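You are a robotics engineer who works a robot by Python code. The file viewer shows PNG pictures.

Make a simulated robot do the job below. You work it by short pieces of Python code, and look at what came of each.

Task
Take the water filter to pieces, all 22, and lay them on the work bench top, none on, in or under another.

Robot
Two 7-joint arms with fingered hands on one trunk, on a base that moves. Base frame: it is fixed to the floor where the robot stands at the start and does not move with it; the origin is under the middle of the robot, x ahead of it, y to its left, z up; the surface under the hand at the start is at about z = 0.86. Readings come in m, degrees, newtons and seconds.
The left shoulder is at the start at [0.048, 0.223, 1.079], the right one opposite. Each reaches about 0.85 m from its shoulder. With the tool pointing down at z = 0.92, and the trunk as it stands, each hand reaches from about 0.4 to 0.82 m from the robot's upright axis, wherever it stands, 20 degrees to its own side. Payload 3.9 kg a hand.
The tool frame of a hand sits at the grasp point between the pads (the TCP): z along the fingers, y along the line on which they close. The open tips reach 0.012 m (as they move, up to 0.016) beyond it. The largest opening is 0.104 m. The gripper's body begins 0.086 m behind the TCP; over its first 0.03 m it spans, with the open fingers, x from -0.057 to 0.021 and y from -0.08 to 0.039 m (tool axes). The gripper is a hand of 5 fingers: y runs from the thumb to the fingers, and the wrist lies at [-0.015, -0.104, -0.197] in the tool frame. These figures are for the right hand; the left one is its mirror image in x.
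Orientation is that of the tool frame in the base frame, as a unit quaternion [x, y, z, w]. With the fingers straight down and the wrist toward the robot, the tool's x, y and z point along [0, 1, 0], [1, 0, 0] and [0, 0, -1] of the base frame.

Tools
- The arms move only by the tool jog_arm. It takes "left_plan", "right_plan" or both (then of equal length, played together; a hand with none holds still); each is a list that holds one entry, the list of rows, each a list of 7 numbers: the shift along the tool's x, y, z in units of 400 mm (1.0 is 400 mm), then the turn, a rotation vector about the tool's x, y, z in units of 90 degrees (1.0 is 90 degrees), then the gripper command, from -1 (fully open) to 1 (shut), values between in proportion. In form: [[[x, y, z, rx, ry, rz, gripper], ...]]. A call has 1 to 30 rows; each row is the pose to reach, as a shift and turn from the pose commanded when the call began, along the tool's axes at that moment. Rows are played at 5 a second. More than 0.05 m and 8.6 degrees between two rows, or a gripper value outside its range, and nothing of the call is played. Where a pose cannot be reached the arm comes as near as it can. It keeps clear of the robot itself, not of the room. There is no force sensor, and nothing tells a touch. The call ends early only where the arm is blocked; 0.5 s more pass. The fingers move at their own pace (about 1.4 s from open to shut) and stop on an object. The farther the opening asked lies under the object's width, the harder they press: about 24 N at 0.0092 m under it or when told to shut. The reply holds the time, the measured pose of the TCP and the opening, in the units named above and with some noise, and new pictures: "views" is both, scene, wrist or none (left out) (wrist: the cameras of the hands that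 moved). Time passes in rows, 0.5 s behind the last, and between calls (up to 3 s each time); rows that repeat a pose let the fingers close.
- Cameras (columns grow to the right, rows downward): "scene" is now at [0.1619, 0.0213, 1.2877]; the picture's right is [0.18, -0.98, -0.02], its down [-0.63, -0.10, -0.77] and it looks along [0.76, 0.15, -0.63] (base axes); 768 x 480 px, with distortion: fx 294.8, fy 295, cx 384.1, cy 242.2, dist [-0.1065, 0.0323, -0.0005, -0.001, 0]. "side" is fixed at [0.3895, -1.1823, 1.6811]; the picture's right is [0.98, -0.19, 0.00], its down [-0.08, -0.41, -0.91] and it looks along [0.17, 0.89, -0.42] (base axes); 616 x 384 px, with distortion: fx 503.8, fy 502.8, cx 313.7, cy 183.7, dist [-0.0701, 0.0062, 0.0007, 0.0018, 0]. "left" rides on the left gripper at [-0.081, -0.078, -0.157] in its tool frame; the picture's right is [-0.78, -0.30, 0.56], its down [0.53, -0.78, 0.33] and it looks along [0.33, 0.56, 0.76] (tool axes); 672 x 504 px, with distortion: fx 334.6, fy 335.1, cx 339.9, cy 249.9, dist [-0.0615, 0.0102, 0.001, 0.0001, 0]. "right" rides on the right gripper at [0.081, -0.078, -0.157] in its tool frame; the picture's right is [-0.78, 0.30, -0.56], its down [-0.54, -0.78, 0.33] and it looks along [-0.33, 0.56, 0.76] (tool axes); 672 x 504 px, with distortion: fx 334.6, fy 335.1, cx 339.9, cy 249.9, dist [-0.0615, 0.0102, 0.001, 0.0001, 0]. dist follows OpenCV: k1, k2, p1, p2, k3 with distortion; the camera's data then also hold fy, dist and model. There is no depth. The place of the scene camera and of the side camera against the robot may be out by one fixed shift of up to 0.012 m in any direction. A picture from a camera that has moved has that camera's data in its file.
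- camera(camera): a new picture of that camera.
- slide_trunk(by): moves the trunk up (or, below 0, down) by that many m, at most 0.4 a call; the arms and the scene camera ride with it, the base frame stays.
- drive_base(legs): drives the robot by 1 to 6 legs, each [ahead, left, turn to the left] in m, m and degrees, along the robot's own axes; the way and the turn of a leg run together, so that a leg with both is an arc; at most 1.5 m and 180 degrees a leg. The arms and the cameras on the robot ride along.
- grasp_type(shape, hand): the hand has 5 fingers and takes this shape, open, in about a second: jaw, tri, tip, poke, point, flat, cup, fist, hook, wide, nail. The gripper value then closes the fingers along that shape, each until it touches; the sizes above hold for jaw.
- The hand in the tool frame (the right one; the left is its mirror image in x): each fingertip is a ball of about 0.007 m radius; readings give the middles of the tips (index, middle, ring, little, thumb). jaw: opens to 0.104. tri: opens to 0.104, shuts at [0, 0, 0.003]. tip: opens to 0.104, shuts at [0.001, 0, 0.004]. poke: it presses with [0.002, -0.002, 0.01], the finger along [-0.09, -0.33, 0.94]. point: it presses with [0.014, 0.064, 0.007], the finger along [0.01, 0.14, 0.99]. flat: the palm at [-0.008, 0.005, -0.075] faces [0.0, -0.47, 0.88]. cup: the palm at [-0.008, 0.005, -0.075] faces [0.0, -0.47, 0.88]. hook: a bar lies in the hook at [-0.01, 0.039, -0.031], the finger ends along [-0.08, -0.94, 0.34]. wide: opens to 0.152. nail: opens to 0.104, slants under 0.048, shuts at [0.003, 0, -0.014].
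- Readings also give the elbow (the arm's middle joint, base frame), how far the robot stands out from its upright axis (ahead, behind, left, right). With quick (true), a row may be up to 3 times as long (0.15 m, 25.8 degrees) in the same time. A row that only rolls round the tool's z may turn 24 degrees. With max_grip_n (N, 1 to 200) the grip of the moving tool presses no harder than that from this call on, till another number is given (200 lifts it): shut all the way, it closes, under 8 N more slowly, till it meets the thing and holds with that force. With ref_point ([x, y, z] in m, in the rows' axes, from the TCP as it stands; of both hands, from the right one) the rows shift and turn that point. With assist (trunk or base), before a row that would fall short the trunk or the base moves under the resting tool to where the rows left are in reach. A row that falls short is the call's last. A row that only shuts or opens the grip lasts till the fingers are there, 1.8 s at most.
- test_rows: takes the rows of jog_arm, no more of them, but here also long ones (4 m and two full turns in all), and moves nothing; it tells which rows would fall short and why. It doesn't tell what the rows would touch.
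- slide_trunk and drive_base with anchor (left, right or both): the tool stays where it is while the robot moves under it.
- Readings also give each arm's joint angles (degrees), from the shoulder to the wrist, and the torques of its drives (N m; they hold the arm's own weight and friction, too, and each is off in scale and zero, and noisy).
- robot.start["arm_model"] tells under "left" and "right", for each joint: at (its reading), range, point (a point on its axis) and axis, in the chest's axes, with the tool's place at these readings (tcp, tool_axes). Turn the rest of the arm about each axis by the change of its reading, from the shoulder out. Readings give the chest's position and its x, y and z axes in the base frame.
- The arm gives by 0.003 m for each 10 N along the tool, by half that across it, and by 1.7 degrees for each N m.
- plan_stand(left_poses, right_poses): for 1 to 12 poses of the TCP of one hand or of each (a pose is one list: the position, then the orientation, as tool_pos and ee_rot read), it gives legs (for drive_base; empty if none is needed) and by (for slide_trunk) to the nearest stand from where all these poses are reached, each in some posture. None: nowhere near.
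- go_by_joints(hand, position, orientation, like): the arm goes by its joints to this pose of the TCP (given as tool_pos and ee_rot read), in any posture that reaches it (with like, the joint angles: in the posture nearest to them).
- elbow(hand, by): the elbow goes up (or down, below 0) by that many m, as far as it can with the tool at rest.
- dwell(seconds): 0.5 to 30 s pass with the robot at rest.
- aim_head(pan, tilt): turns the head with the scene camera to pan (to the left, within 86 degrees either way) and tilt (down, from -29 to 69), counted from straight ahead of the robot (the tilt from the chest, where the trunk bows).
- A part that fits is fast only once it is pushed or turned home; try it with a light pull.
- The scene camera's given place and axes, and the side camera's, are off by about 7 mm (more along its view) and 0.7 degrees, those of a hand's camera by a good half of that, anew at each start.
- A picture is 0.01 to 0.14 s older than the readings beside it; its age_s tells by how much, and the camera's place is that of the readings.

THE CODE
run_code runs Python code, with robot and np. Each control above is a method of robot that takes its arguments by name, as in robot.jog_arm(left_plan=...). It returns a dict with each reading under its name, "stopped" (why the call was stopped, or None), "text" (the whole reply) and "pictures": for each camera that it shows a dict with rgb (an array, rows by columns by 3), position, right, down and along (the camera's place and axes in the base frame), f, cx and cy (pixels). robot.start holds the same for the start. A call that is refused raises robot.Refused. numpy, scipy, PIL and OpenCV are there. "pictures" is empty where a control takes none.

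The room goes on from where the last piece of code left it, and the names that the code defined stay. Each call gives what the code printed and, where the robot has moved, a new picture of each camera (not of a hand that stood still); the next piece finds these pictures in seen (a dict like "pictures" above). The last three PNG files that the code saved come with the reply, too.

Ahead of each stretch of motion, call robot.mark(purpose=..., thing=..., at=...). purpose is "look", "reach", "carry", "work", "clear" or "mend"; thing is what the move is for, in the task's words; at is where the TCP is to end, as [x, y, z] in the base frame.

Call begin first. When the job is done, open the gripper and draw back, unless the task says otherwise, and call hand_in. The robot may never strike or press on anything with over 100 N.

Request:
begin()

```text
The code runs in /workdir/runs/start0.
time_s: 0.0
left_tool_pos: [0.3671, 0.405, 1.1791]
left_ee_rot: [0.707, 0.707, -0.001, 0.001]
left_width: 0.1034
left_shape: jaw
left_fingertips: [[-0.0057, 0.0586, 0.003], [0.0108, 0.0585, 0.0045], [0.0281, 0.0609, -0.0005], [0.0423, 0.0566, -0.0192], [0.0, -0.059, 0.0022]]
left_joint angles: [22.5, 112.6, 26.3, 104.7, 110.8, -87.2, 23.6]
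left_joint torques: [4.58, 11.05, 5.56, -2.59, -0.25, 0.74, 0.02]
left_elbow: [0.0276, 0.5196, 1.2129]
right_tool_pos: [0.4369, -0.0047, 1.24]
right_ee_rot: [0.707, 0.707, -0.001, 0.0]
right_width: 0.1038
right_shape: jaw
right_fingertips: [[0.0061, 0.0577, 0.0029], [-0.0118, 0.0593, 0.0036], [-0.0288, 0.0585, 0.0002], [-0.0432, 0.0569, -0.0181], [0.0001, -0.0591, 0.0015]]
right_joint angles: [137.5, 14.0, -73.0, 82.7, -89.2, 107.8, -110.7]
right_joint torques: [17.39, 0.6, 3.9, -1.57, -0.76, -0.41, 0.05]
right_elbow: [0.2897, -0.2852, 1.2885]
trunk travel left (down, up): [-0.2, 0.191]
robot x, y, heading: [-0.0009, 0.0033, -0.0]
stands out: [0.512, 0.415, 0.599, 0.354]
chest position: [0.0089, 0.0018, 1.0832]
chest axes: [[0.9913, -0.0002, -0.1318], [0.0, 1.0, -0.0018], [0.1318, 0.0018, 0.9913]]
head pan, tilt: [10.3, 31.9]
at 0 s; pictures: scene, right, left, side
```

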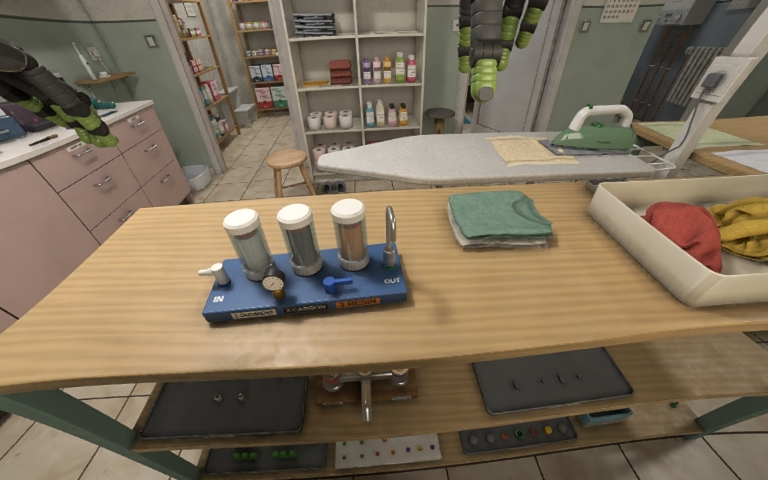

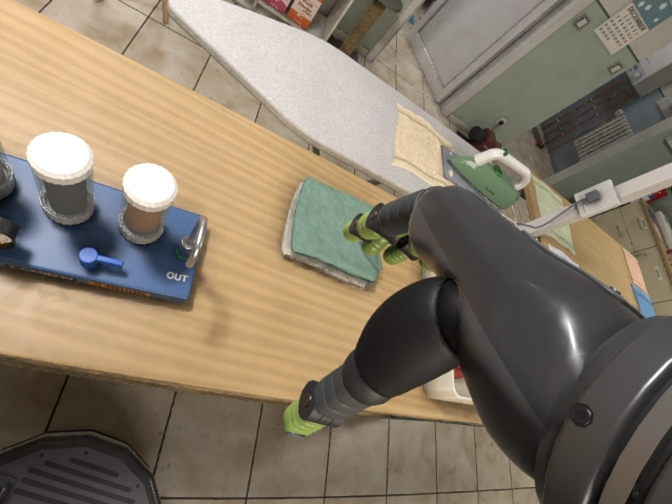

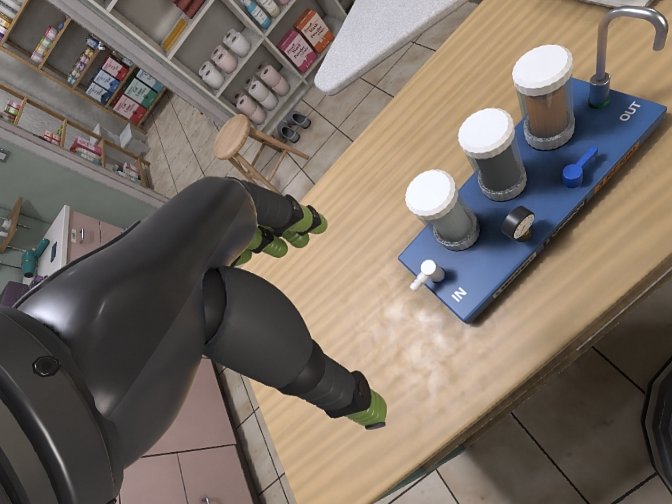

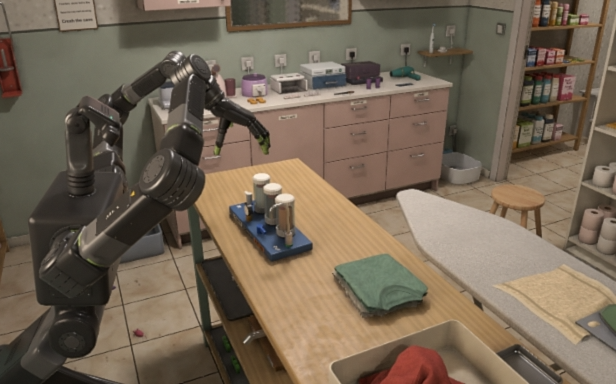

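```python
import numpy as np, cv2
from PIL import Image
print(robot.start.keys())
P=robot.start['pictures']
for k,v in P.items():
    print(k,{a:(b if a!='rgb' else b.shape) for a,b in v.items()})
def crop(pic,box,scale,name):
    im=Image.fromarray(pic['rgb']).crop(box)
    im=im.resize((int(im.width*scale),int(im.height*scale)),Image.LANCZOS)
    im.save(name)
crop(P['scene'],(180,180,440,340),5,'a.png')
crop(P['left'],(380,0,672,340),4,'b.png')
crop(P['right'],(0,110,240,320),5,'c.png')
print(robot.start['arm_model'])
print(robot.start['text'])
```

```text
dict_keys(['stopped', 'text', 'time_s', 'left_tool_pos', 'left_ee_rot', 'left_width', 'left_shape', 'left_fingertips', 'left_joint angles', 'left_joint torques', 'left_elbow', 'right_tool_pos', 'right_ee_rot', 'right_width', 'right_shape', 'right_fingertips', 'right_joint angles', 'right_joint torques', 'right_elbow', 'trunk travel left (down, up)', 'robot x, y, heading', 'stands out', 'chest position', 'chest axes', 'head pan, tilt', 'pictures', 'arm_model'])
scene {'position': array([0.1619, 0.0213, 1.2877]), 'right': array([ 0.1767, -0.984 , -0.0217]), 'down': array([-0.6278, -0.0957, -0.7725]), 'along': array([ 0.7581,  0.1502, -0.6347]), 'f': 294.8, 'cx': 384.1, 'cy': 242.2, 'fy': 295.0, 'dist': array([-0.1065,  0.0323, -0.0005, -0.001 ,  0.    ]), 'model': 'radial', 'age_s': 0.036, 'rgb': (480, 768, 3)}
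right {'position': array([0.3597, 0.077 , 1.3956]), 'right': array([ 0.299 , -0.7757,  0.5558]), 'down': array([-0.7767, -0.5362, -0.3307]), 'along': array([ 0.5545, -0.3328, -0.7627]), 'f': 334.6, 'cx': 339.9, 'cy': 249.9, 'fy': 335.1, 'dist': array([-0.0615,  0.0102,  0.001 ,  0.0001,  0.    ]), 'model': 'radial', 'age_s': 0.031, 'rgb': (504, 672, 3)}
left {'position': array([0.2895, 0.3245, 1.338 ]), 'right': array([-0.2961, -0.7763, -0.5565]), 'down': array([-0.7771,  0.5345, -0.3323]), 'along': array([ 0.5554,  0.3341, -0.7615]), 'f': 334.6, 'cx': 339.9, 'cy': 249.9, 'fy': 335.1, 'dist': array([-0.0615,  0.0102,  0.001 ,  0.0001,  0.    ]), 'model': 'radial', 'age_s': 0.042, 'rgb': (504, 672, 3)}
side {'position': array([ 0.3895, -1.1823,  1.6811]), 'right': array([ 0.9819, -0.1896,  0.    ]), 'down': array([-0.0795, -0.4118, -0.9078]), 'along': array([ 0.1721,  0.8913, -0.4194]), 'f': 503.8, 'cx': 313.7, 'cy': 183.7, 'fy': 502.8, 'dist': array([-0.0701,  0.0062,  0.0007,  0.0018,  0.    ]), 'model': 'radial', 'age_s': 0.069, 'rgb': (384, 616, 3)}
{'left': {'at': [22.54, 112.64, 26.32, 104.75, 110.85, -87.21, 23.62], 'range': [[-66.0, 170.0], [-23.0, 147.0], [-147.0, 147.0], [2.0, 144.0], [-164.0, 164.0], [-115.0, 115.0], [-172.0, 172.0]], 'point': [[0.0393, 0.1516, 0.0008], [0.0393, 0.2211, 0.001], [0.0247, 0.3117, 0.036], [0.0042, 0.5198, 0.1324], [0.0712, 0.498, 0.2017], [0.2123, 0.4155, 0.3265], [0.2509, 0.4157, 0.2873]], 'axis': [[0.0002, -1.0, -0.0018], [0.9234, -0.0005, 0.3838], [0.1479, -0.9223, -0.3571], [0.7268, 0.3463, -0.5932], [-0.6863, 0.4009, -0.6069], [-0.2845, -0.9159, -0.2832], [-0.702, -0.0022, 0.7122]], 'slides': [False, False, False, False, False, False, False], 'tcp': [0.3419, 0.401, 0.1447], 'tool_axes': [[-0.0009, 1.0, 0.0022], [0.9912, 0.0006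, 0.132], [0.132, 0.0023, -0.9912]]}, 'right': {'at': [137.52, 14.02, -73.05, 82.73, -89.21, 107.84, -110.72], 'range': [[-66.0, 170.0], [-23.0, 147.0], [-147.0, 147.0], [2.0, 144.0], [-164.0, 164.0], [-115.0, 115.0], [-172.0, 172.0]], 'point': [[0.0394, -0.1555, 0.0003], [0.0394, -0.225, 0.0002], [0.1038, -0.2489, 0.0705], [0.2527, -0.2862, 0.2419], [0.2682, -0.2073, 0.2994], [0.2733, -0.0245, 0.3934], [0.3118, -0.0244, 0.3542]], 'axis': [[0.0002, -1.0, -0.0018], [0.7379, 0.0014, -0.6749], [0.6548, -0.2434, 0.7155], [-0.7535, -0.2841, 0.5929], [0.0244, 0.8891, 0.4571], [-0.6673, 0.3549, -0.6548], [0.7011, 0.0028, -0.713]], 'slides': [False, False, False, False, False, False, False], 'tcp': [0.4026, -0.0088, 0.2116], 'tool_axes': [[-0.0011, 1.0, 0.0028], [0.9914, 0.0007, 0.1308], [0.1308, 0.003, -0.9914]]}}
time_s: 0.0
left_tool_pos: [0.3671, 0.405, 1.1791]
left_ee_rot: [0.707, 0.707, -0.001, 0.001]
left_width: 0.1034
left_shape: jaw
left_fingertips: [[-0.0057, 0.0586, 0.003], [0.0108, 0.0585, 0.0045], [0.0281, 0.0609, -0.0005], [0.0423, 0.0566, -0.0192], [0.0, -0.059, 0.0022]]
left_joint angles: [22.5, 112.6, 26.3, 104.7, 110.8, -87.2, 23.6]
left_joint torques: [4.58, 11.05, 5.56, -2.59, -0.25, 0.74, 0.02]
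left_elbow: [0.0276, 0.5196, 1.2129]
right_tool_pos: [0.4369, -0.0047, 1.24]
right_ee_rot: [0.707, 0.707, -0.001, 0.0]
right_width: 0.1038
right_shape: jaw
right_fingertips: [[0.0061, 0.0577, 0.0029], [-0.0118, 0.0593, 0.0036], [-0.0288, 0.0585, 0.0002], [-0.0432, 0.0569, -0.0181], [0.0001, -0.0591, 0.0015]]
right_joint angles: [137.5, 14.0, -73.0, 82.7, -89.2, 107.8, -110.7]
right_joint torques: [17.39, 0.6, 3.9, -1.57, -0.76, -0.41, 0.05]
right_elbow: [0.2897, -0.2852, 1.2885]
trunk travel left (down, up): [-0.2, 0.191]
robot x, y, heading: [-0.0009, 0.0033, -0.0]
stands out: [0.512, 0.415, 0.599, 0.354]
chest position: [0.0089, 0.0018, 1.0832]
chest axes: [[0.9913, -0.0002, -0.1318], [0.0, 1.0, -0.0018], [0.1318, 0.0018, 0.9913]]
head pan, tilt: [10.3, 31.9]
at 0 s; pictures: a.png, b.png, c.png
```

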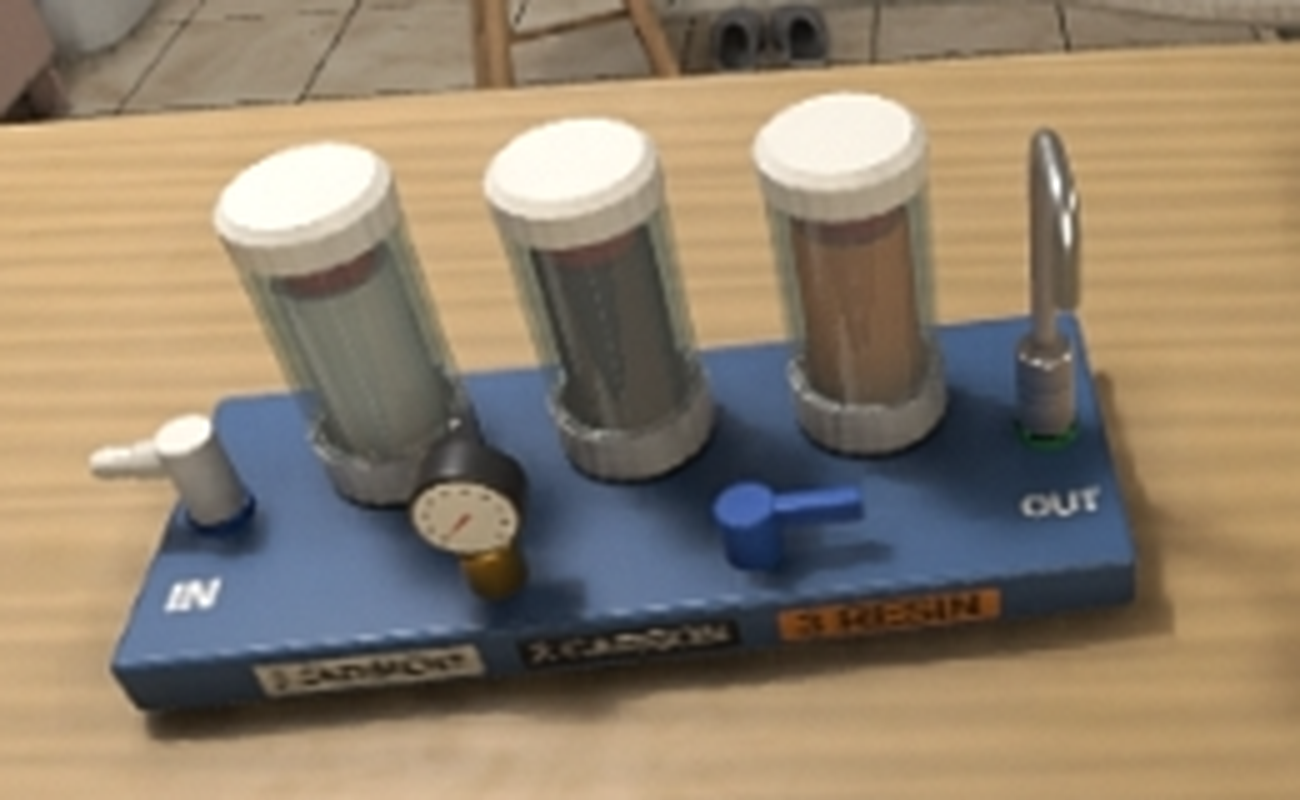

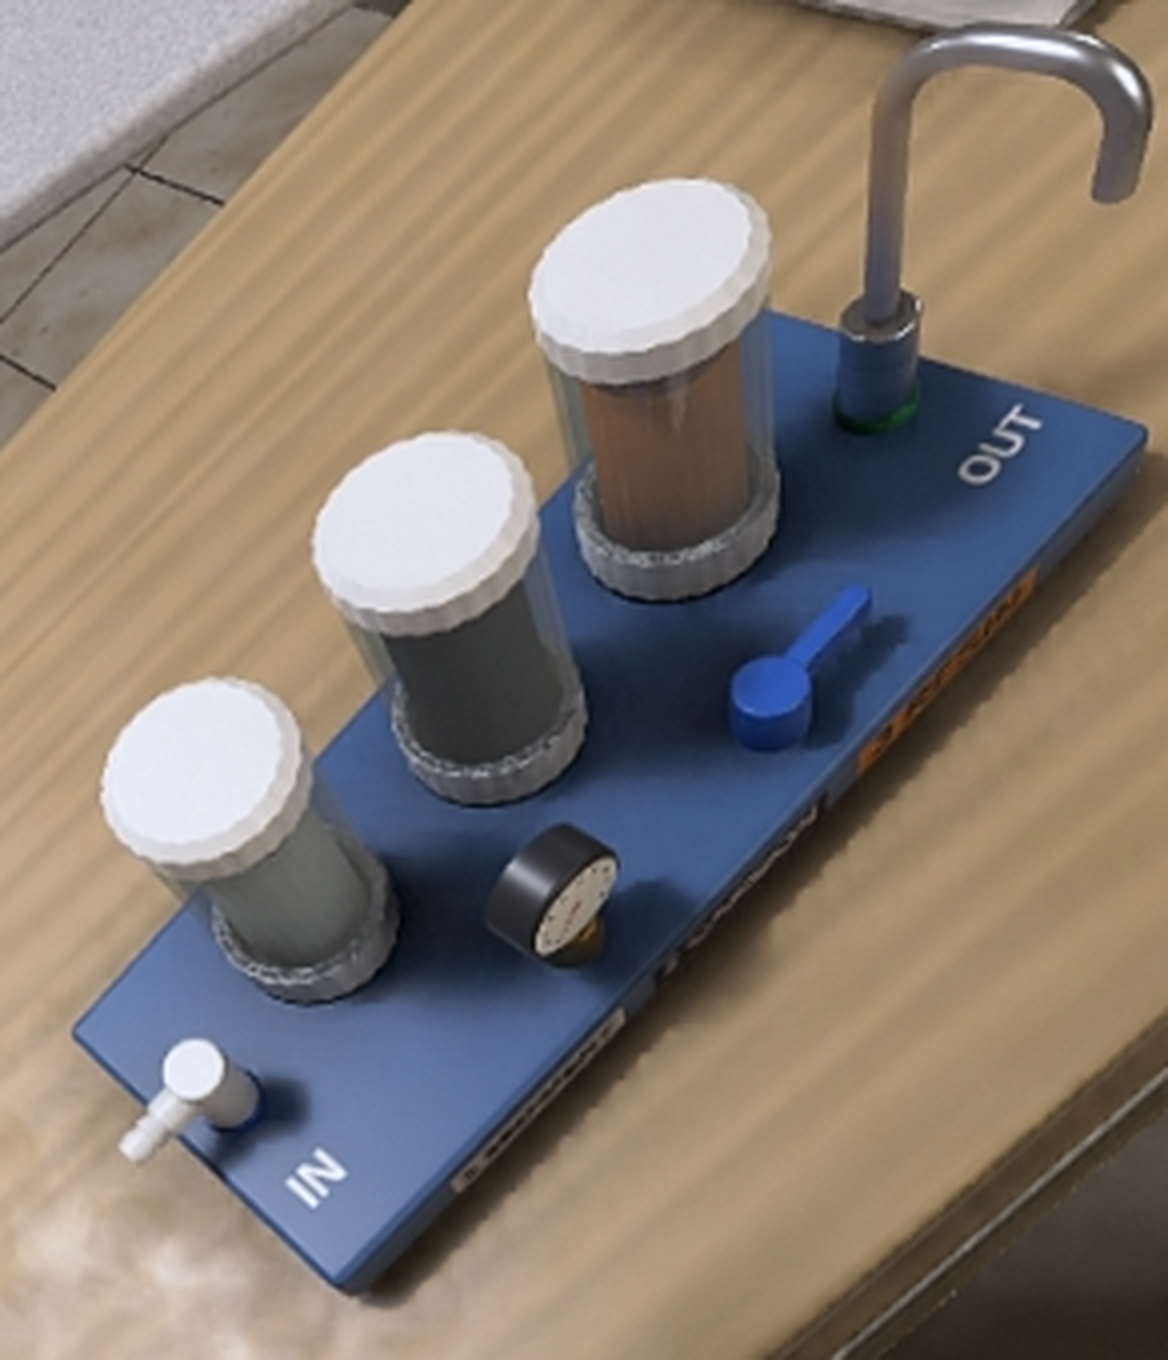

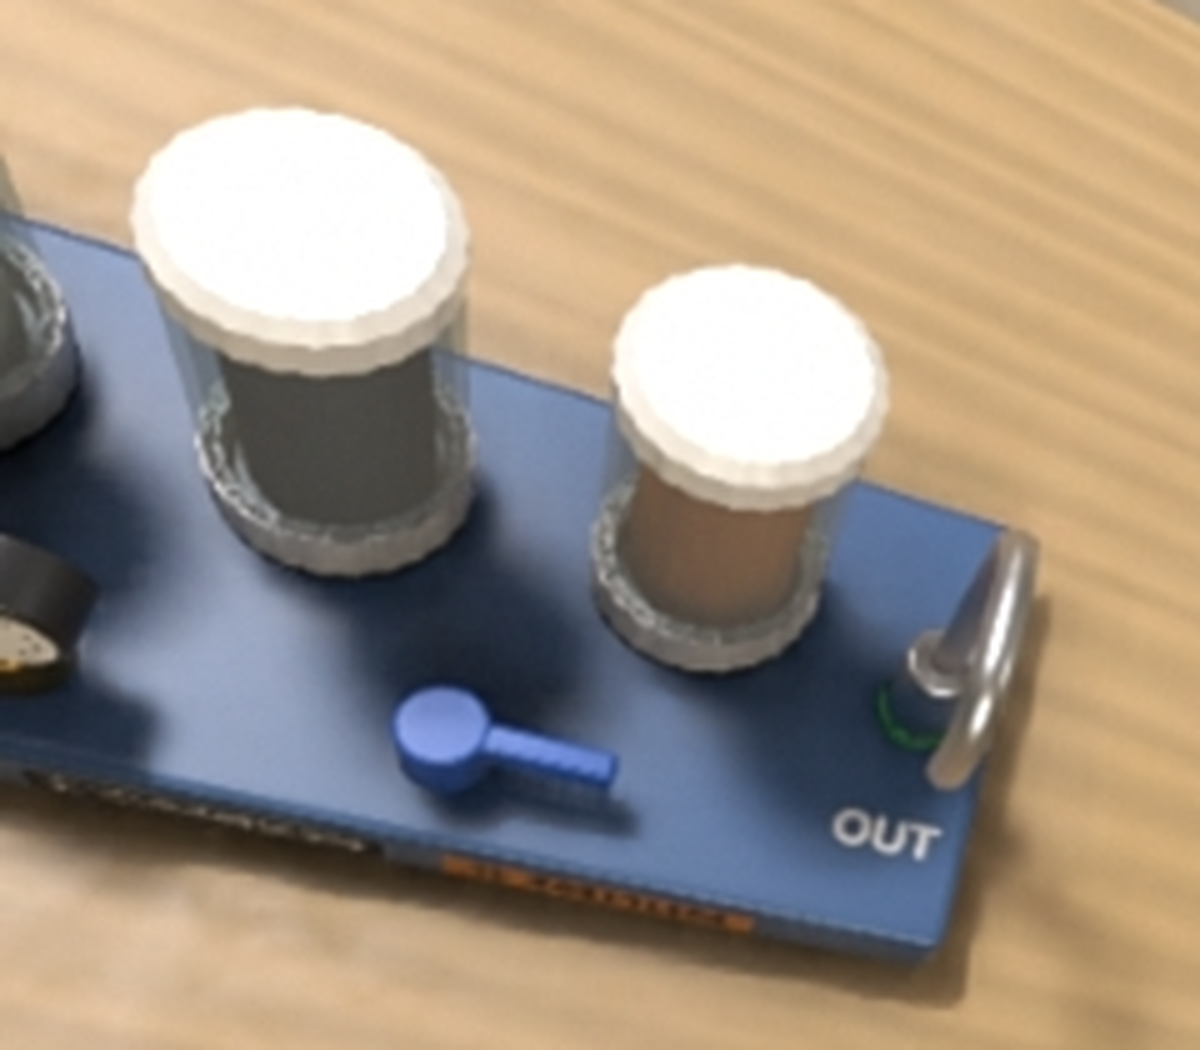

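```python
import datetime
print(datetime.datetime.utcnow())
from scipy.spatial.transform import Rotation as Rot
from scipy.optimize import least_squares
def Kd(p):
    return np.array([[p['f'],0,p['cx']],[0,p.get('fy',p['f']),p['cy']],[0,0,1.]]), np.array(p['dist'],float)
def Rc(p):
    M=np.array([p['right'],p['down'],p['along']],float)
    u,s,vt=np.linalg.svd(M); return u@vt
def proj(p,X):
    X=np.atleast_2d(np.array(X,float)); K,d=Kd(p)
    c=(X-p['position'])@Rc(p).T
    uv,_=cv2.projectPoints(c.reshape(-1,1,3),np.zeros(3),np.zeros(3),K,d)
    return uv.reshape(-1,2)
def ray(p,uv):
    K,d=Kd(p)
    n=cv2.undistortPointsIter(np.array(uv,float).reshape(-1,1,2),K,d,None,None,(cv2.TERM_CRITERIA_COUNT|cv2.TERM_CRITERIA_EPS,50,1e-9)).reshape(-1,2)
    v=np.c_[n,np.ones(len(n))]@Rc(p)
    return v/np.linalg.norm(v,axis=1,keepdims=True)
def onz(p,uv,z):
    v=ray(p,uv); t=(z-p['position'][2])/v[:,2]
    return p['position']+v*t[:,None]
def tri(obs):
    A=np.zeros((3,3));b=np.zeros(3)
    for p,uv in obs:
        v=ray(p,uv)[0];M=np.eye(3)-np.outer(v,v);A+=M;b+=M@p['position']
    X=np.linalg.solve(A,b)
    return X,[np.round(proj(p,X)[0]-np.array(uv),1) for p,uv in obs]
def avg(cam,n=6):
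    ps=[robot.camera(camera=cam)['pictures'][cam] for i in range(n)]
    p=dict(ps[-1]); p['rgb']=np.mean([q['rgb'] for q in ps],axis=0).round().astype(np.uint8)
    for k in ('position','right','down','along'): p[k]=np.mean([q[k] for q in ps],axis=0)
    return p
def crop(pic,box,scale,name,grid=0,gain=1.0):
    a=pic['rgb'] if isinstance(pic,dict) else pic
    if gain!=1: a=(255*(a/255.)**(1/gain)).astype(np.uint8)
    im=Image.fromarray(a).crop(box)
    im=im.resize((int(im.width*scale),int(im.height*scale)),Image.BICUBIC)
    a=np.array(im)
    if grid:
        for x in range((box[0]//grid+1)*grid,box[2],grid):
            X=int((x-box[0]+.5)*scale); cv2.line(a,(X,0),(X,12),(255,0,0),1); cv2.putText(a,str(x),(X-14,26),0,0.45,(255,0,0),1)
        for y in range((box[1]//grid+1)*grid,box[3],grid):
            Y=int((y-box[1]+.5)*scale); cv2.line(a,(0,Y),(12,Y),(255,0,0),1); cv2.putText(a,str(y),(14,Y+4),0,0.45,(255,0,0),1)
    Image.fromarray(a).save(name)
A0={c:avg(c) for c in ('scene','side','left','right')}
crop(A0['side'],(215,160,325,270),10,'a.png',10)
crop(A0['scene'],(190,190,300,330),9,'b.png',10)
crop(A0['scene'],(300,190,420,330),9,'c.png',10)
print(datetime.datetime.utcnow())
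```

```text
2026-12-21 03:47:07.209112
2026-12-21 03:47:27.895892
at 0 s; pictures: a.png, b.png, c.png
```

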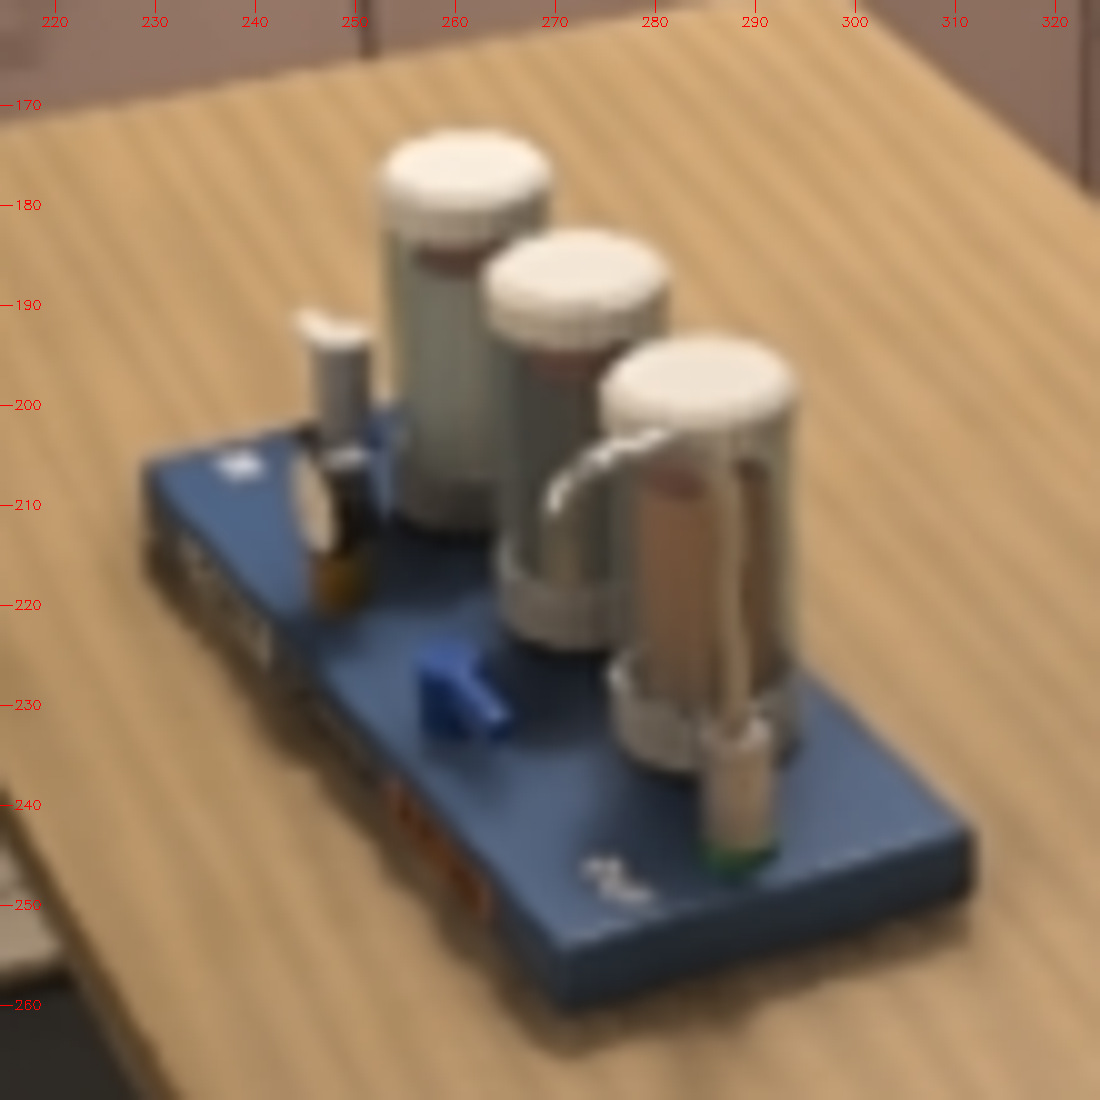

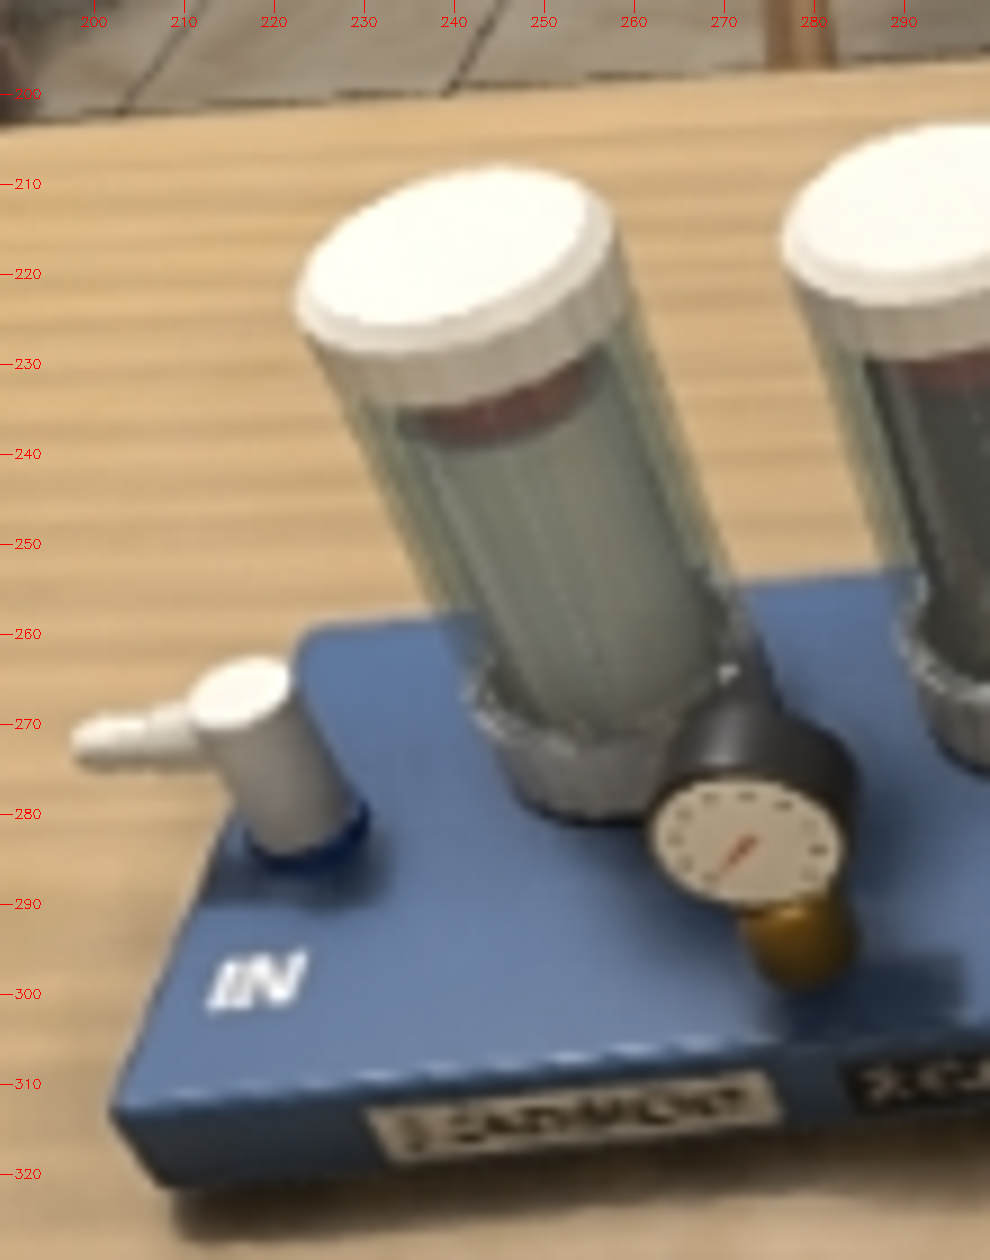

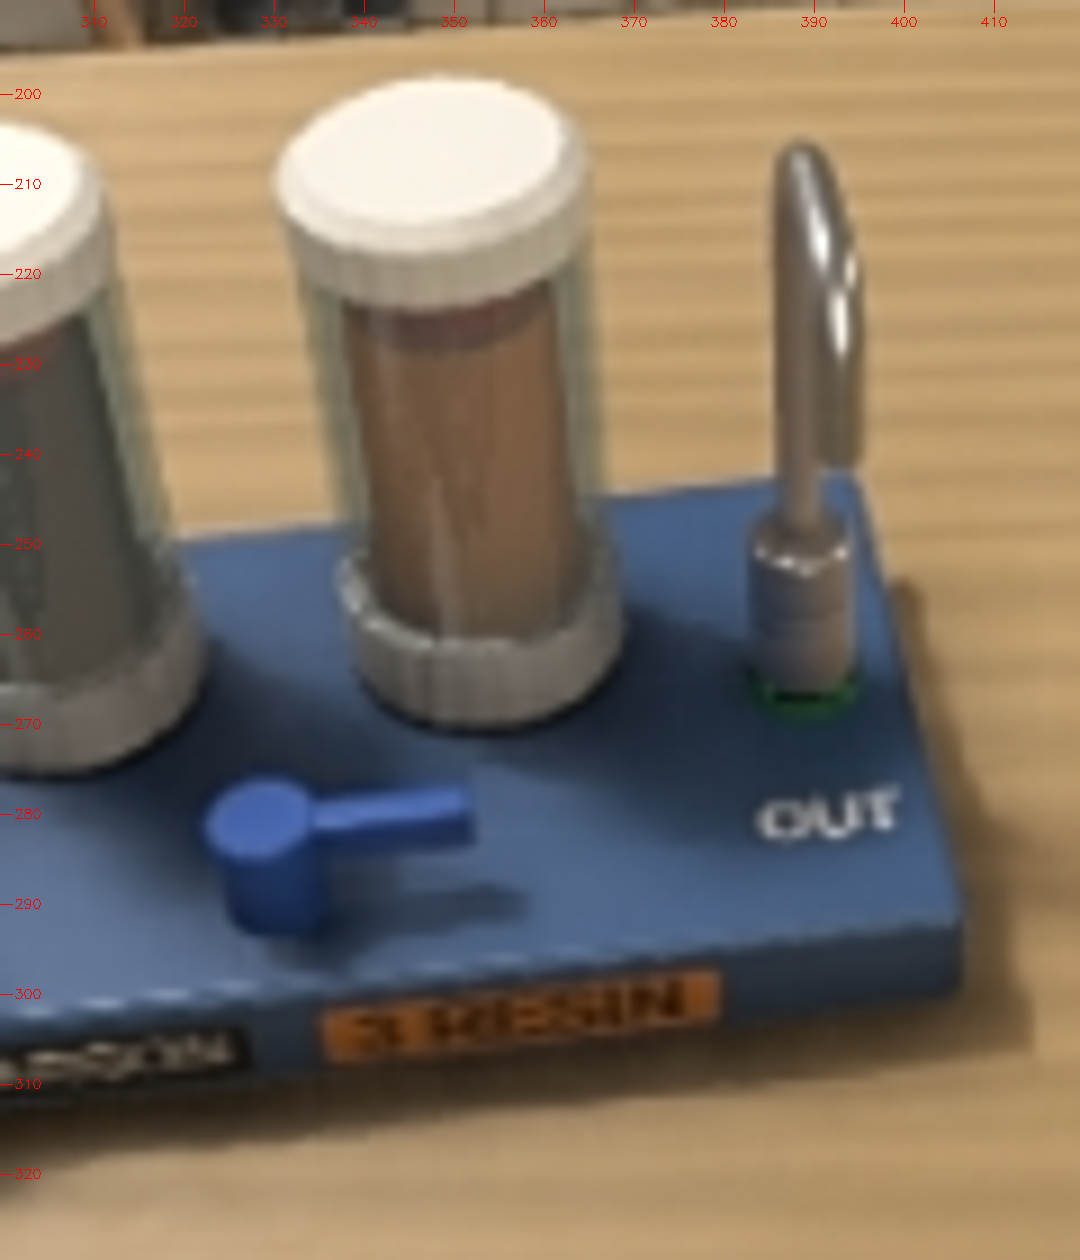

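```python
crop(A0['left'],(390,150,560,330),7,'a.png',10,1.2)
crop(A0['left'],(500,0,672,200),7,'b.png',10,1.2)
crop(A0['right'],(0,120,220,310),6,'c.png',10,1.0)
```

```text
at 0 s; pictures: a.png, b.png, c.png
```

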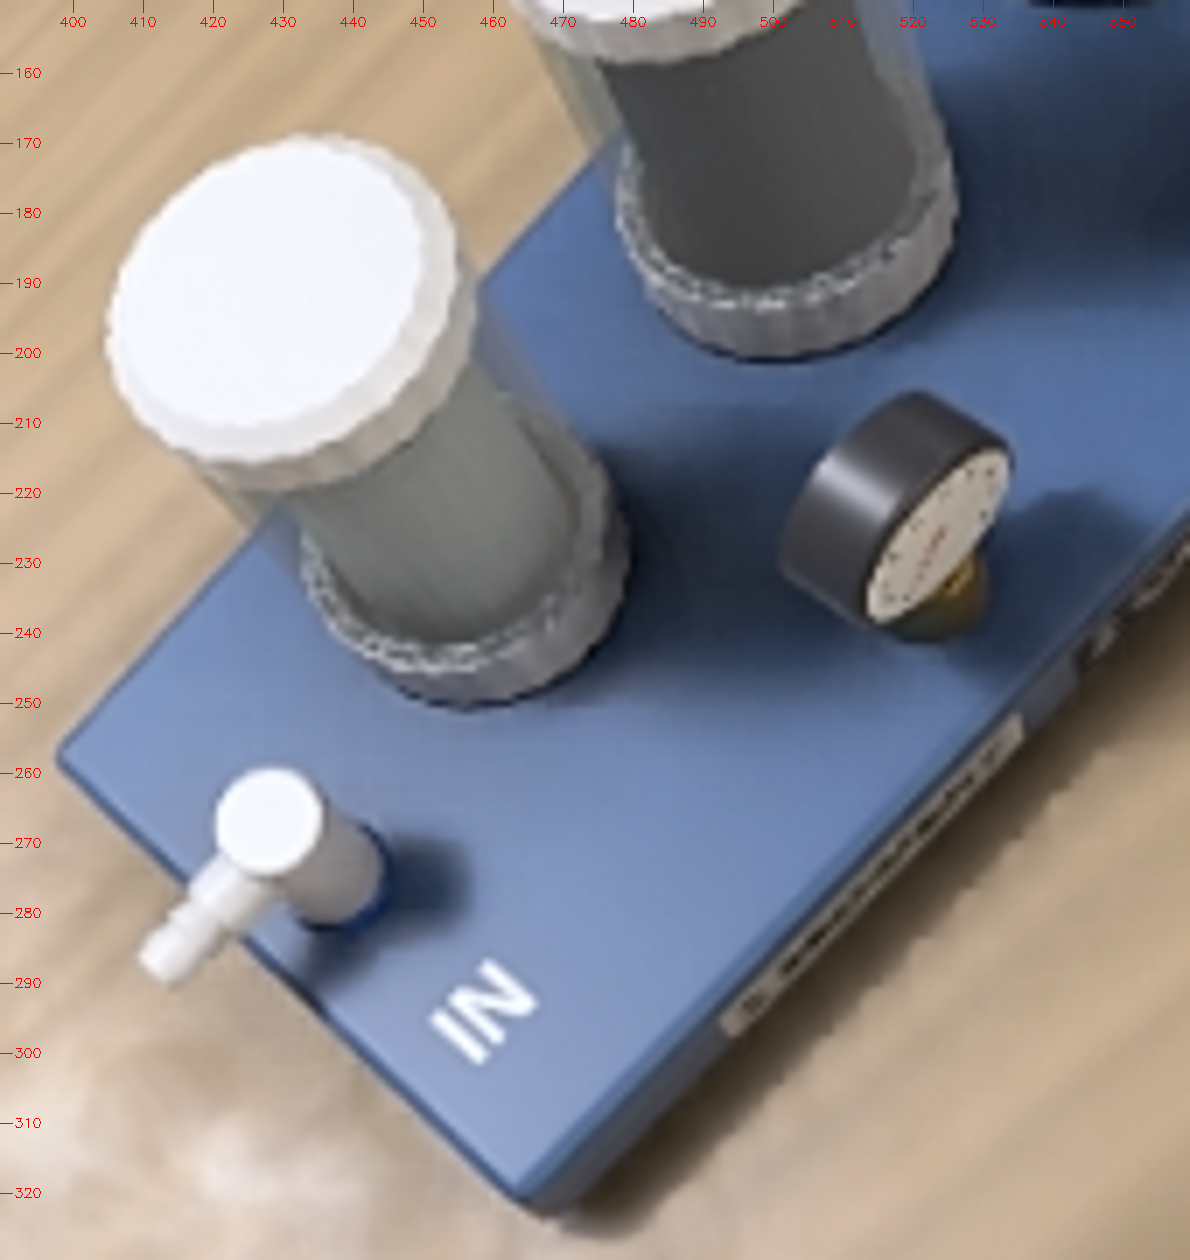

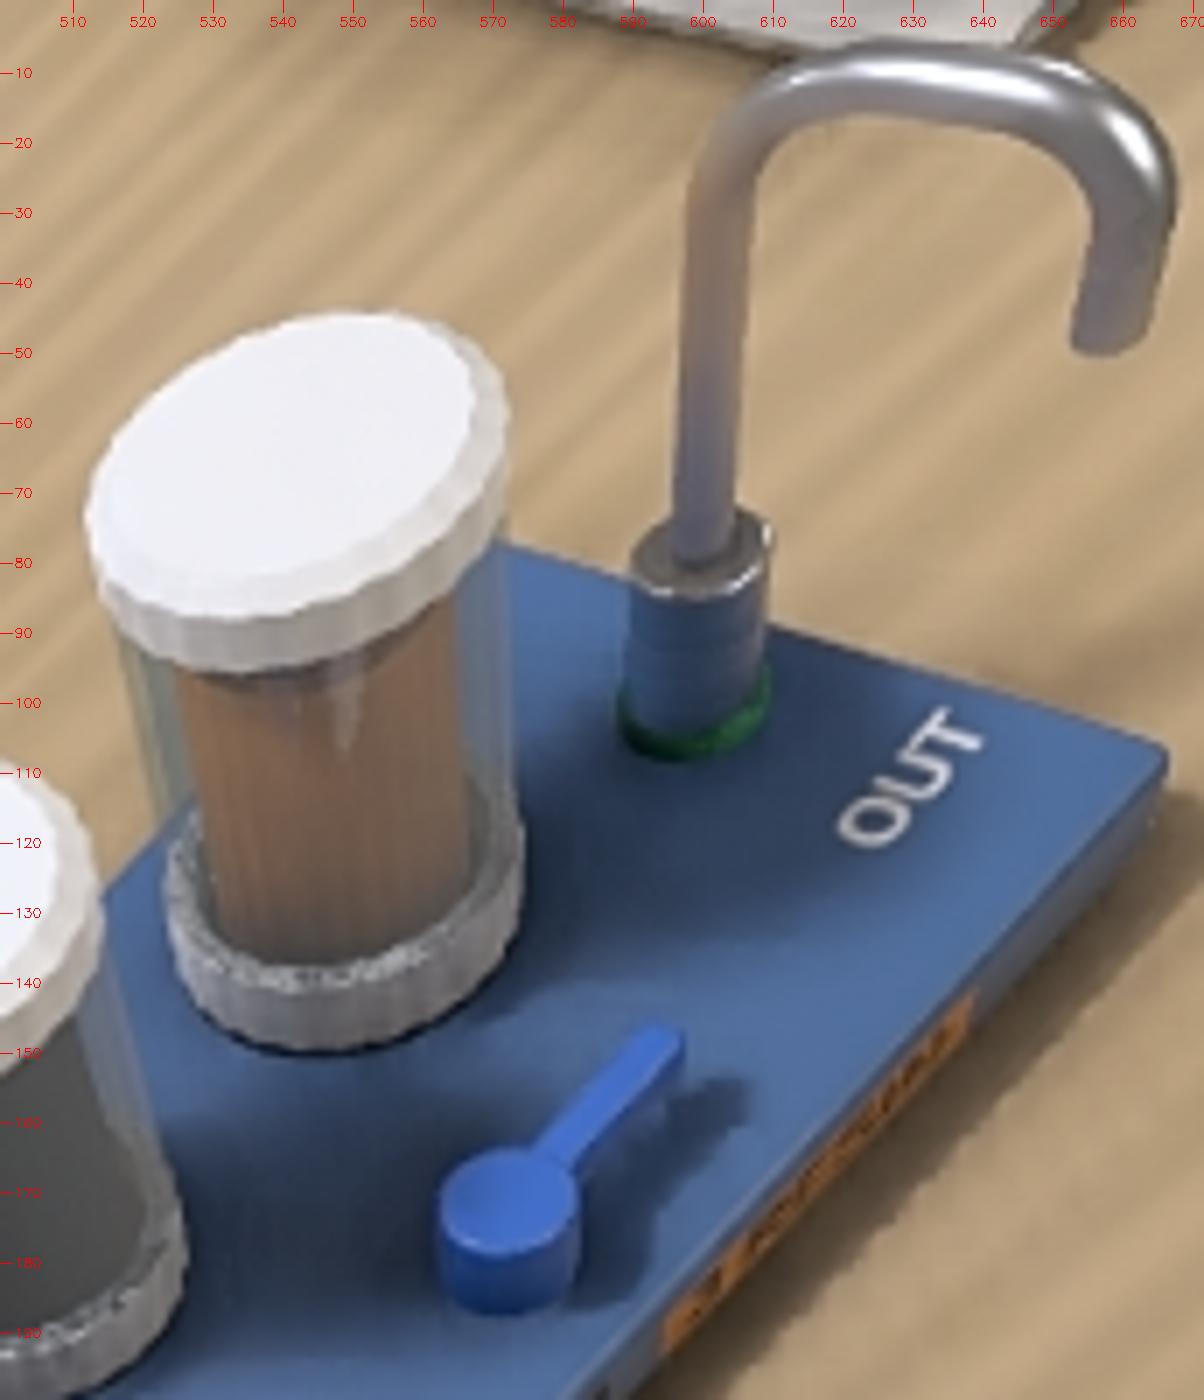

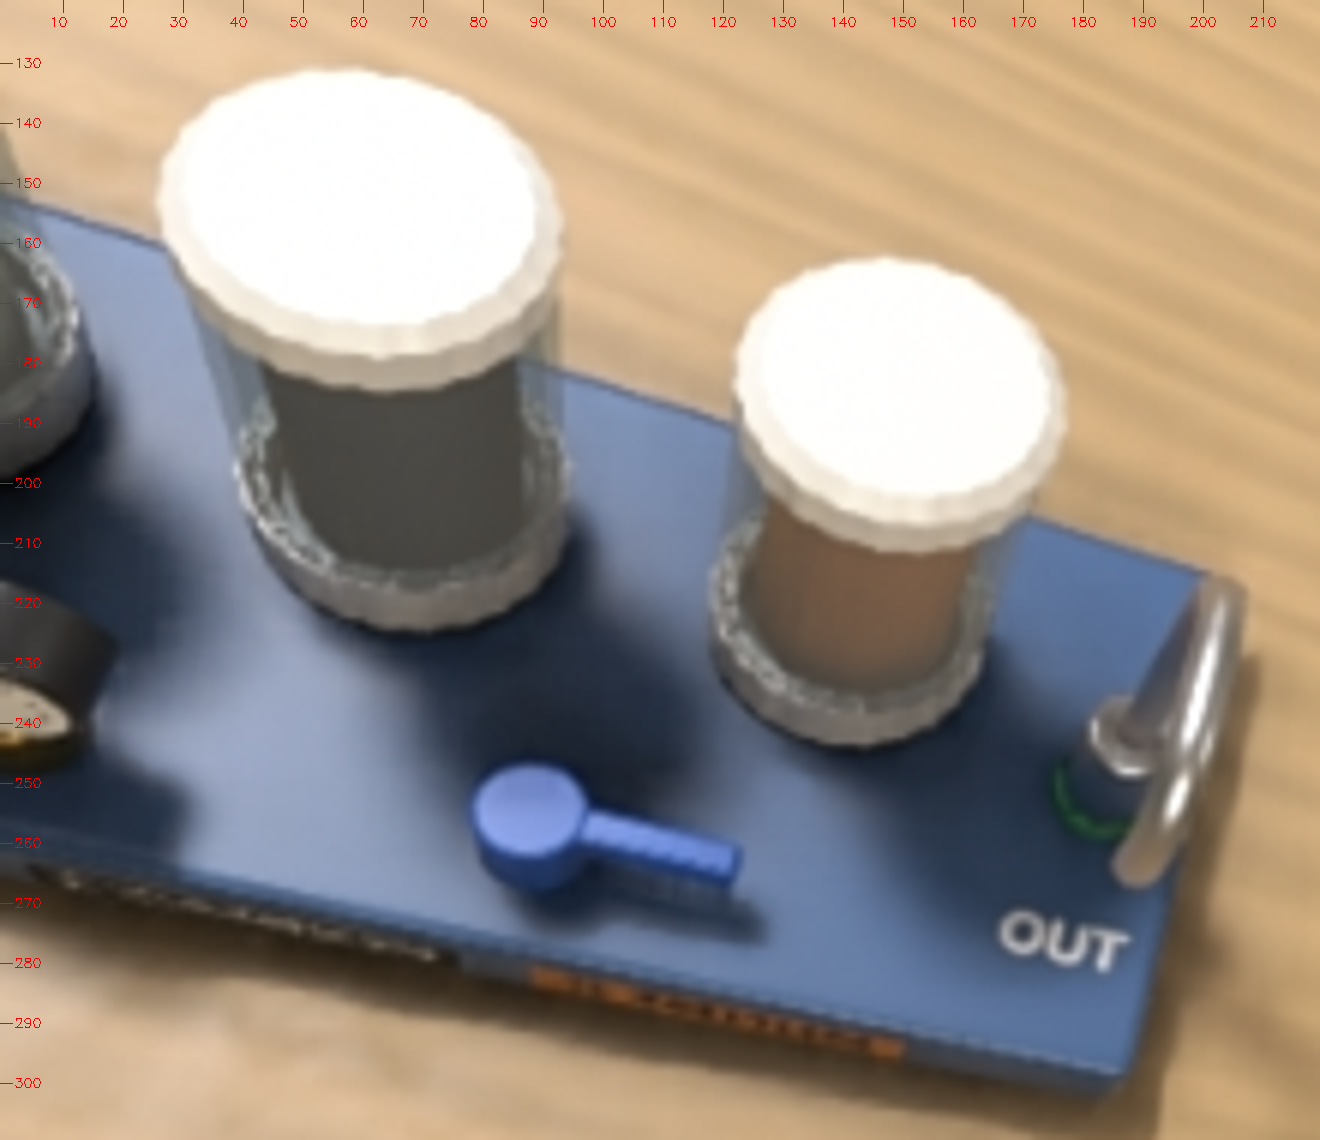

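```python
obs={
'cap1':{'left':(428.1,189.5),'scene':(239.5,216.5),'side':(261.1,176.2)},
'cap2':{'left':(484.5,128.3),'right':(59,152.8),'scene':(293.5,211.9),'side':(272.1,186.3)},
'cap3':{'left':(540.2,63.2),'right':(149.5,182),'scene':(347.5,206.4),'side':(284.4,197.3)},
'inlet':{'left':(427.8,266.6),'scene':(216.2,266.4),'side':(248.5,192.9)},
'BL':{'left':(397.6,257.6),'scene':(223.4,259.2)},
'FL':{'left':(463.8,320.6),'scene':(201.7,312.8),'side':(228.8,206)},
'IN':{'left':(458.6,293.8),'scene':(218.1,298.6),'side':(238.5,206)},
'gauge':{'left':(523.5,225.9),'scene':(272.3,283.2)},
'lever':{'left':(572.1,170.6),'right':(87.8,254.2),'scene':(328.4,280.4),'side':(259.2,225.7)},
'FR':{'left':(666.1,107.4),'right':(187.5,298.2),'scene':(406.2,291.5),'side':(270.7,254.2)},
'OUT':{'left':(629.8,110.9),'right':(176.7,276.5),'scene':(391.5,280.1),'side':(276.2,247.5)},
'BR':{'scene':(394.5,242.6),'side':(312,242.3)},
'tip':{'left':(657.8,48.4),'right':(189.2,264.2)},
}
for k,o in obs.items():
    X,e=tri([(A0[c],uv) for c,uv in o.items()]); print(k,X.round(4),e)
def corr(p,d):
    # d: shift and turn in the camera's own axes
    q=dict(p); R=Rc(p)
    q['position']=p['position']+R.T@d[:3]
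    R2=Rot.from_rotvec(d[3:]).as_matrix().T@R
    q['right'],q['down'],q['along']=R2
    return q
cams=['scene','side','left','right']
sig={'scene':[.007,.007,.009]+[np.radians(.5)]*3,'side':[.007,.007,.009]+[np.radians(.5)]*3,'left':[.0025,.0025,.003]+[np.radians(.3)]*3,'right':[.0025,.0025,.003]+[np.radians(.3)]*3}
names=list(obs)
x0=np.r_[np.zeros(24),np.concatenate([tri([(A0[c],uv) for c,uv in obs[k].items()])[0] for k in names])]
def res(x):
    r=[];C={c:corr(A0[c],x[6*i:6*i+6]) for i,c in enumerate(cams)}
    for i,c in enumerate(cams): r+=list(x[6*i:6*i+6]/np.array(sig[c]))
    for j,k in enumerate(names):
        for c,uv in obs[k].items(): r+=list((proj(C[c],x[24+3*j:27+3*j])[0]-uv)/0.5)
    return np.array(r)
s=least_squares(res,x0,x_scale=0.01)
D={c:s.x[6*i:6*i+6] for i,c in enumerate(cams)}
for c in cams: print(c,D[c][:3].round(4),np.degrees(D[c][3:]).round(2))
PT={k:s.x[24+3*j:27+3*j] for j,k in enumerate(names)}
for k in PT: print(k,PT[k].round(4))
print(np.abs(s.fun[24:]).max(), s.fun[24:].std())
```

```text
cap1 [0.5127 0.3353 1.0175] [array([4.7, 5.7]), array([1.3, 1. ]), array([ 1.8, -2.3])]
cap2 [0.5374 0.2483 1.0169] [array([6.5, 5.2]), array([ 0.7, -3.8]), array([0.6, 1.6]), array([ 1.4, -1.9])]
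cap3 [0.5652 0.1632 1.0175] [array([7.2, 5.3]), array([ 1.7, -2.8]), array([-0.3,  1.5]), array([ 1.7, -2.2])]
inlet [0.4722 0.3917 0.9317] [array([4.2, 5.6]), array([1.1, 0.5]), array([ 2.1, -1.8])]
BL [0.5365 0.4356 0.8903] [array([0.5, 2.8]), array([ 1.4, -1.7])]
FL [0.4017 0.393  0.886 ] [array([3.3, 6.2]), array([1.9, 0.6]), array([ 2.1, -1.5])]
IN [0.4348 0.3808 0.889 ] [array([3.8, 6.1]), array([1.4, 0.2]), array([ 2.2, -1.5])]
gauge [0.4595 0.2721 0.9295] [array([0.6, 3.5]), array([ 1.5, -2. ])]
lever [0.4881 0.185  0.9143] [array([6.6, 5.7]), array([ 0.6, -2.9]), array([0.7, 1. ]), array([ 2. , -1.6])]
FR [0.507  0.0529 0.8891] [array([7.3, 3.8]), array([ 0.7, -2.4]), array([-0.3,  0.6]), array([ 1.9, -1.1])]
OUT [0.5267 0.082  0.8926] [array([7.1, 4.5]), array([ 1. , -2.9]), array([-0.1,  0.7]), array([ 1.9, -1.3])]
BR [0.6319 0.0914 0.8917] [array([0.4, 1.6]), array([ 0.6, -1. ])]
tip [0.5139 0.0784 0.9981] [array([6.2, 2.4]), array([ 1. , -4.9])]
scene [-0.0016 -0.0004  0.0084] [ 0.13 -0.02  0.01]
side [ 0.0003 -0.0021  0.0002] [0.25 0.22 0.08]
left [ 0.0026  0.0026 -0.0008] [-0.24  0.37 -0.03]
right [ 0.0016 -0.0029 -0.0004] [ 0.22 -0.04  0.41]
cap1 [0.5129 0.3341 1.0205]
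cap2 [0.539  0.2488 1.0194]
cap3 [0.5663 0.1643 1.0206]
inlet [0.4725 0.3892 0.9363]
BL [0.5301 0.4296 0.8953]
FL [0.4017 0.3886 0.8942]
IN [0.4349 0.3775 0.8957]
gauge [0.4542 0.269  0.9349]
lever [0.4892 0.1858 0.9194]
FR [0.5076 0.0551 0.8937]
OUT [0.5272 0.0839 0.8973]
BR [0.6365 0.0953 0.8946]
tip [0.5137 0.0784 0.9978]
0.9106471424921665 0.31595170537269995
at 0 s; pictures: none, as the robot has not moved
```

```python
def fix(p,c): return corr(p,D[c])
def topmap(p,z,xr=(0.25,1.0),yr=(-0.6,0.8),res=0.00125,name='a.png',step=0.1,gain=1.0):
    xs=np.arange(xr[1],xr[0],-res); ys=np.arange(yr[1],yr[0],-res)
    G=np.stack(np.meshgrid(xs,ys,indexing='ij'),-1).reshape(-1,2)
    X=np.c_[G,np.full(len(G),z)]
    c=(X-p['position'])@Rc(p).T; K,d=Kd(p)
    n=c[:,:2]/c[:,2:]; r2=(n**2).sum(1); rad=1+d[0]*r2+d[1]*r2**2
    u=n[:,0]*rad+2*d[2]*n[:,0]*n[:,1]+d[3]*(r2+2*n[:,0]**2); v=n[:,1]*rad+d[2]*(r2+2*n[:,1]**2)+2*d[3]*n[:,0]*n[:,1]
    u=K[0,0]*u+K[0,2]; v=K[1,1]*v+K[1,2]; bad=(c[:,2]<=0)|(r2>4); u[bad]=-10
    im=cv2.remap(p['rgb'],u.reshape(len(xs),-1).astype(np.float32),v.reshape(len(xs),-1).astype(np.float32),cv2.INTER_CUBIC)
    if gain!=1: im=(255*(im/255.)**(1/gain)).astype(np.uint8)
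    ov=im.copy()
    for x in np.arange(np.ceil(xr[0]/step)*step,xr[1],step):
        r=int(round((xr[1]-x)/res)); cv2.line(ov,(0,r),(im.shape[1],r),(255,0,0),1); cv2.putText(im,'%.2f'%x,(2,r-2),0,0.45,(255,0,0),1)
    for y in np.arange(np.ceil(yr[0]/step)*step,yr[1],step):
        cc=int(round((yr[1]-y)/res)); cv2.line(ov,(cc,0),(cc,im.shape[0]),(255,0,0),1); cv2.putText(im,'%.2f'%y,(cc+2,12),0,0.45,(255,0,0),1)
    im=cv2.addWeighted(im,0.7,ov,0.3,0)
    if name: Image.fromarray(im).save(name)
    return im
F0={c:fix(A0[c],c) for c in cams}
topmap(F0['scene'],0.862,name='a.png'); topmap(F0['side'],0.862,name='b.png'); topmap(F0['left'],0.862,name='c.png')
```

```text
at 0 s; pictures: a.png, b.png, c.png
```

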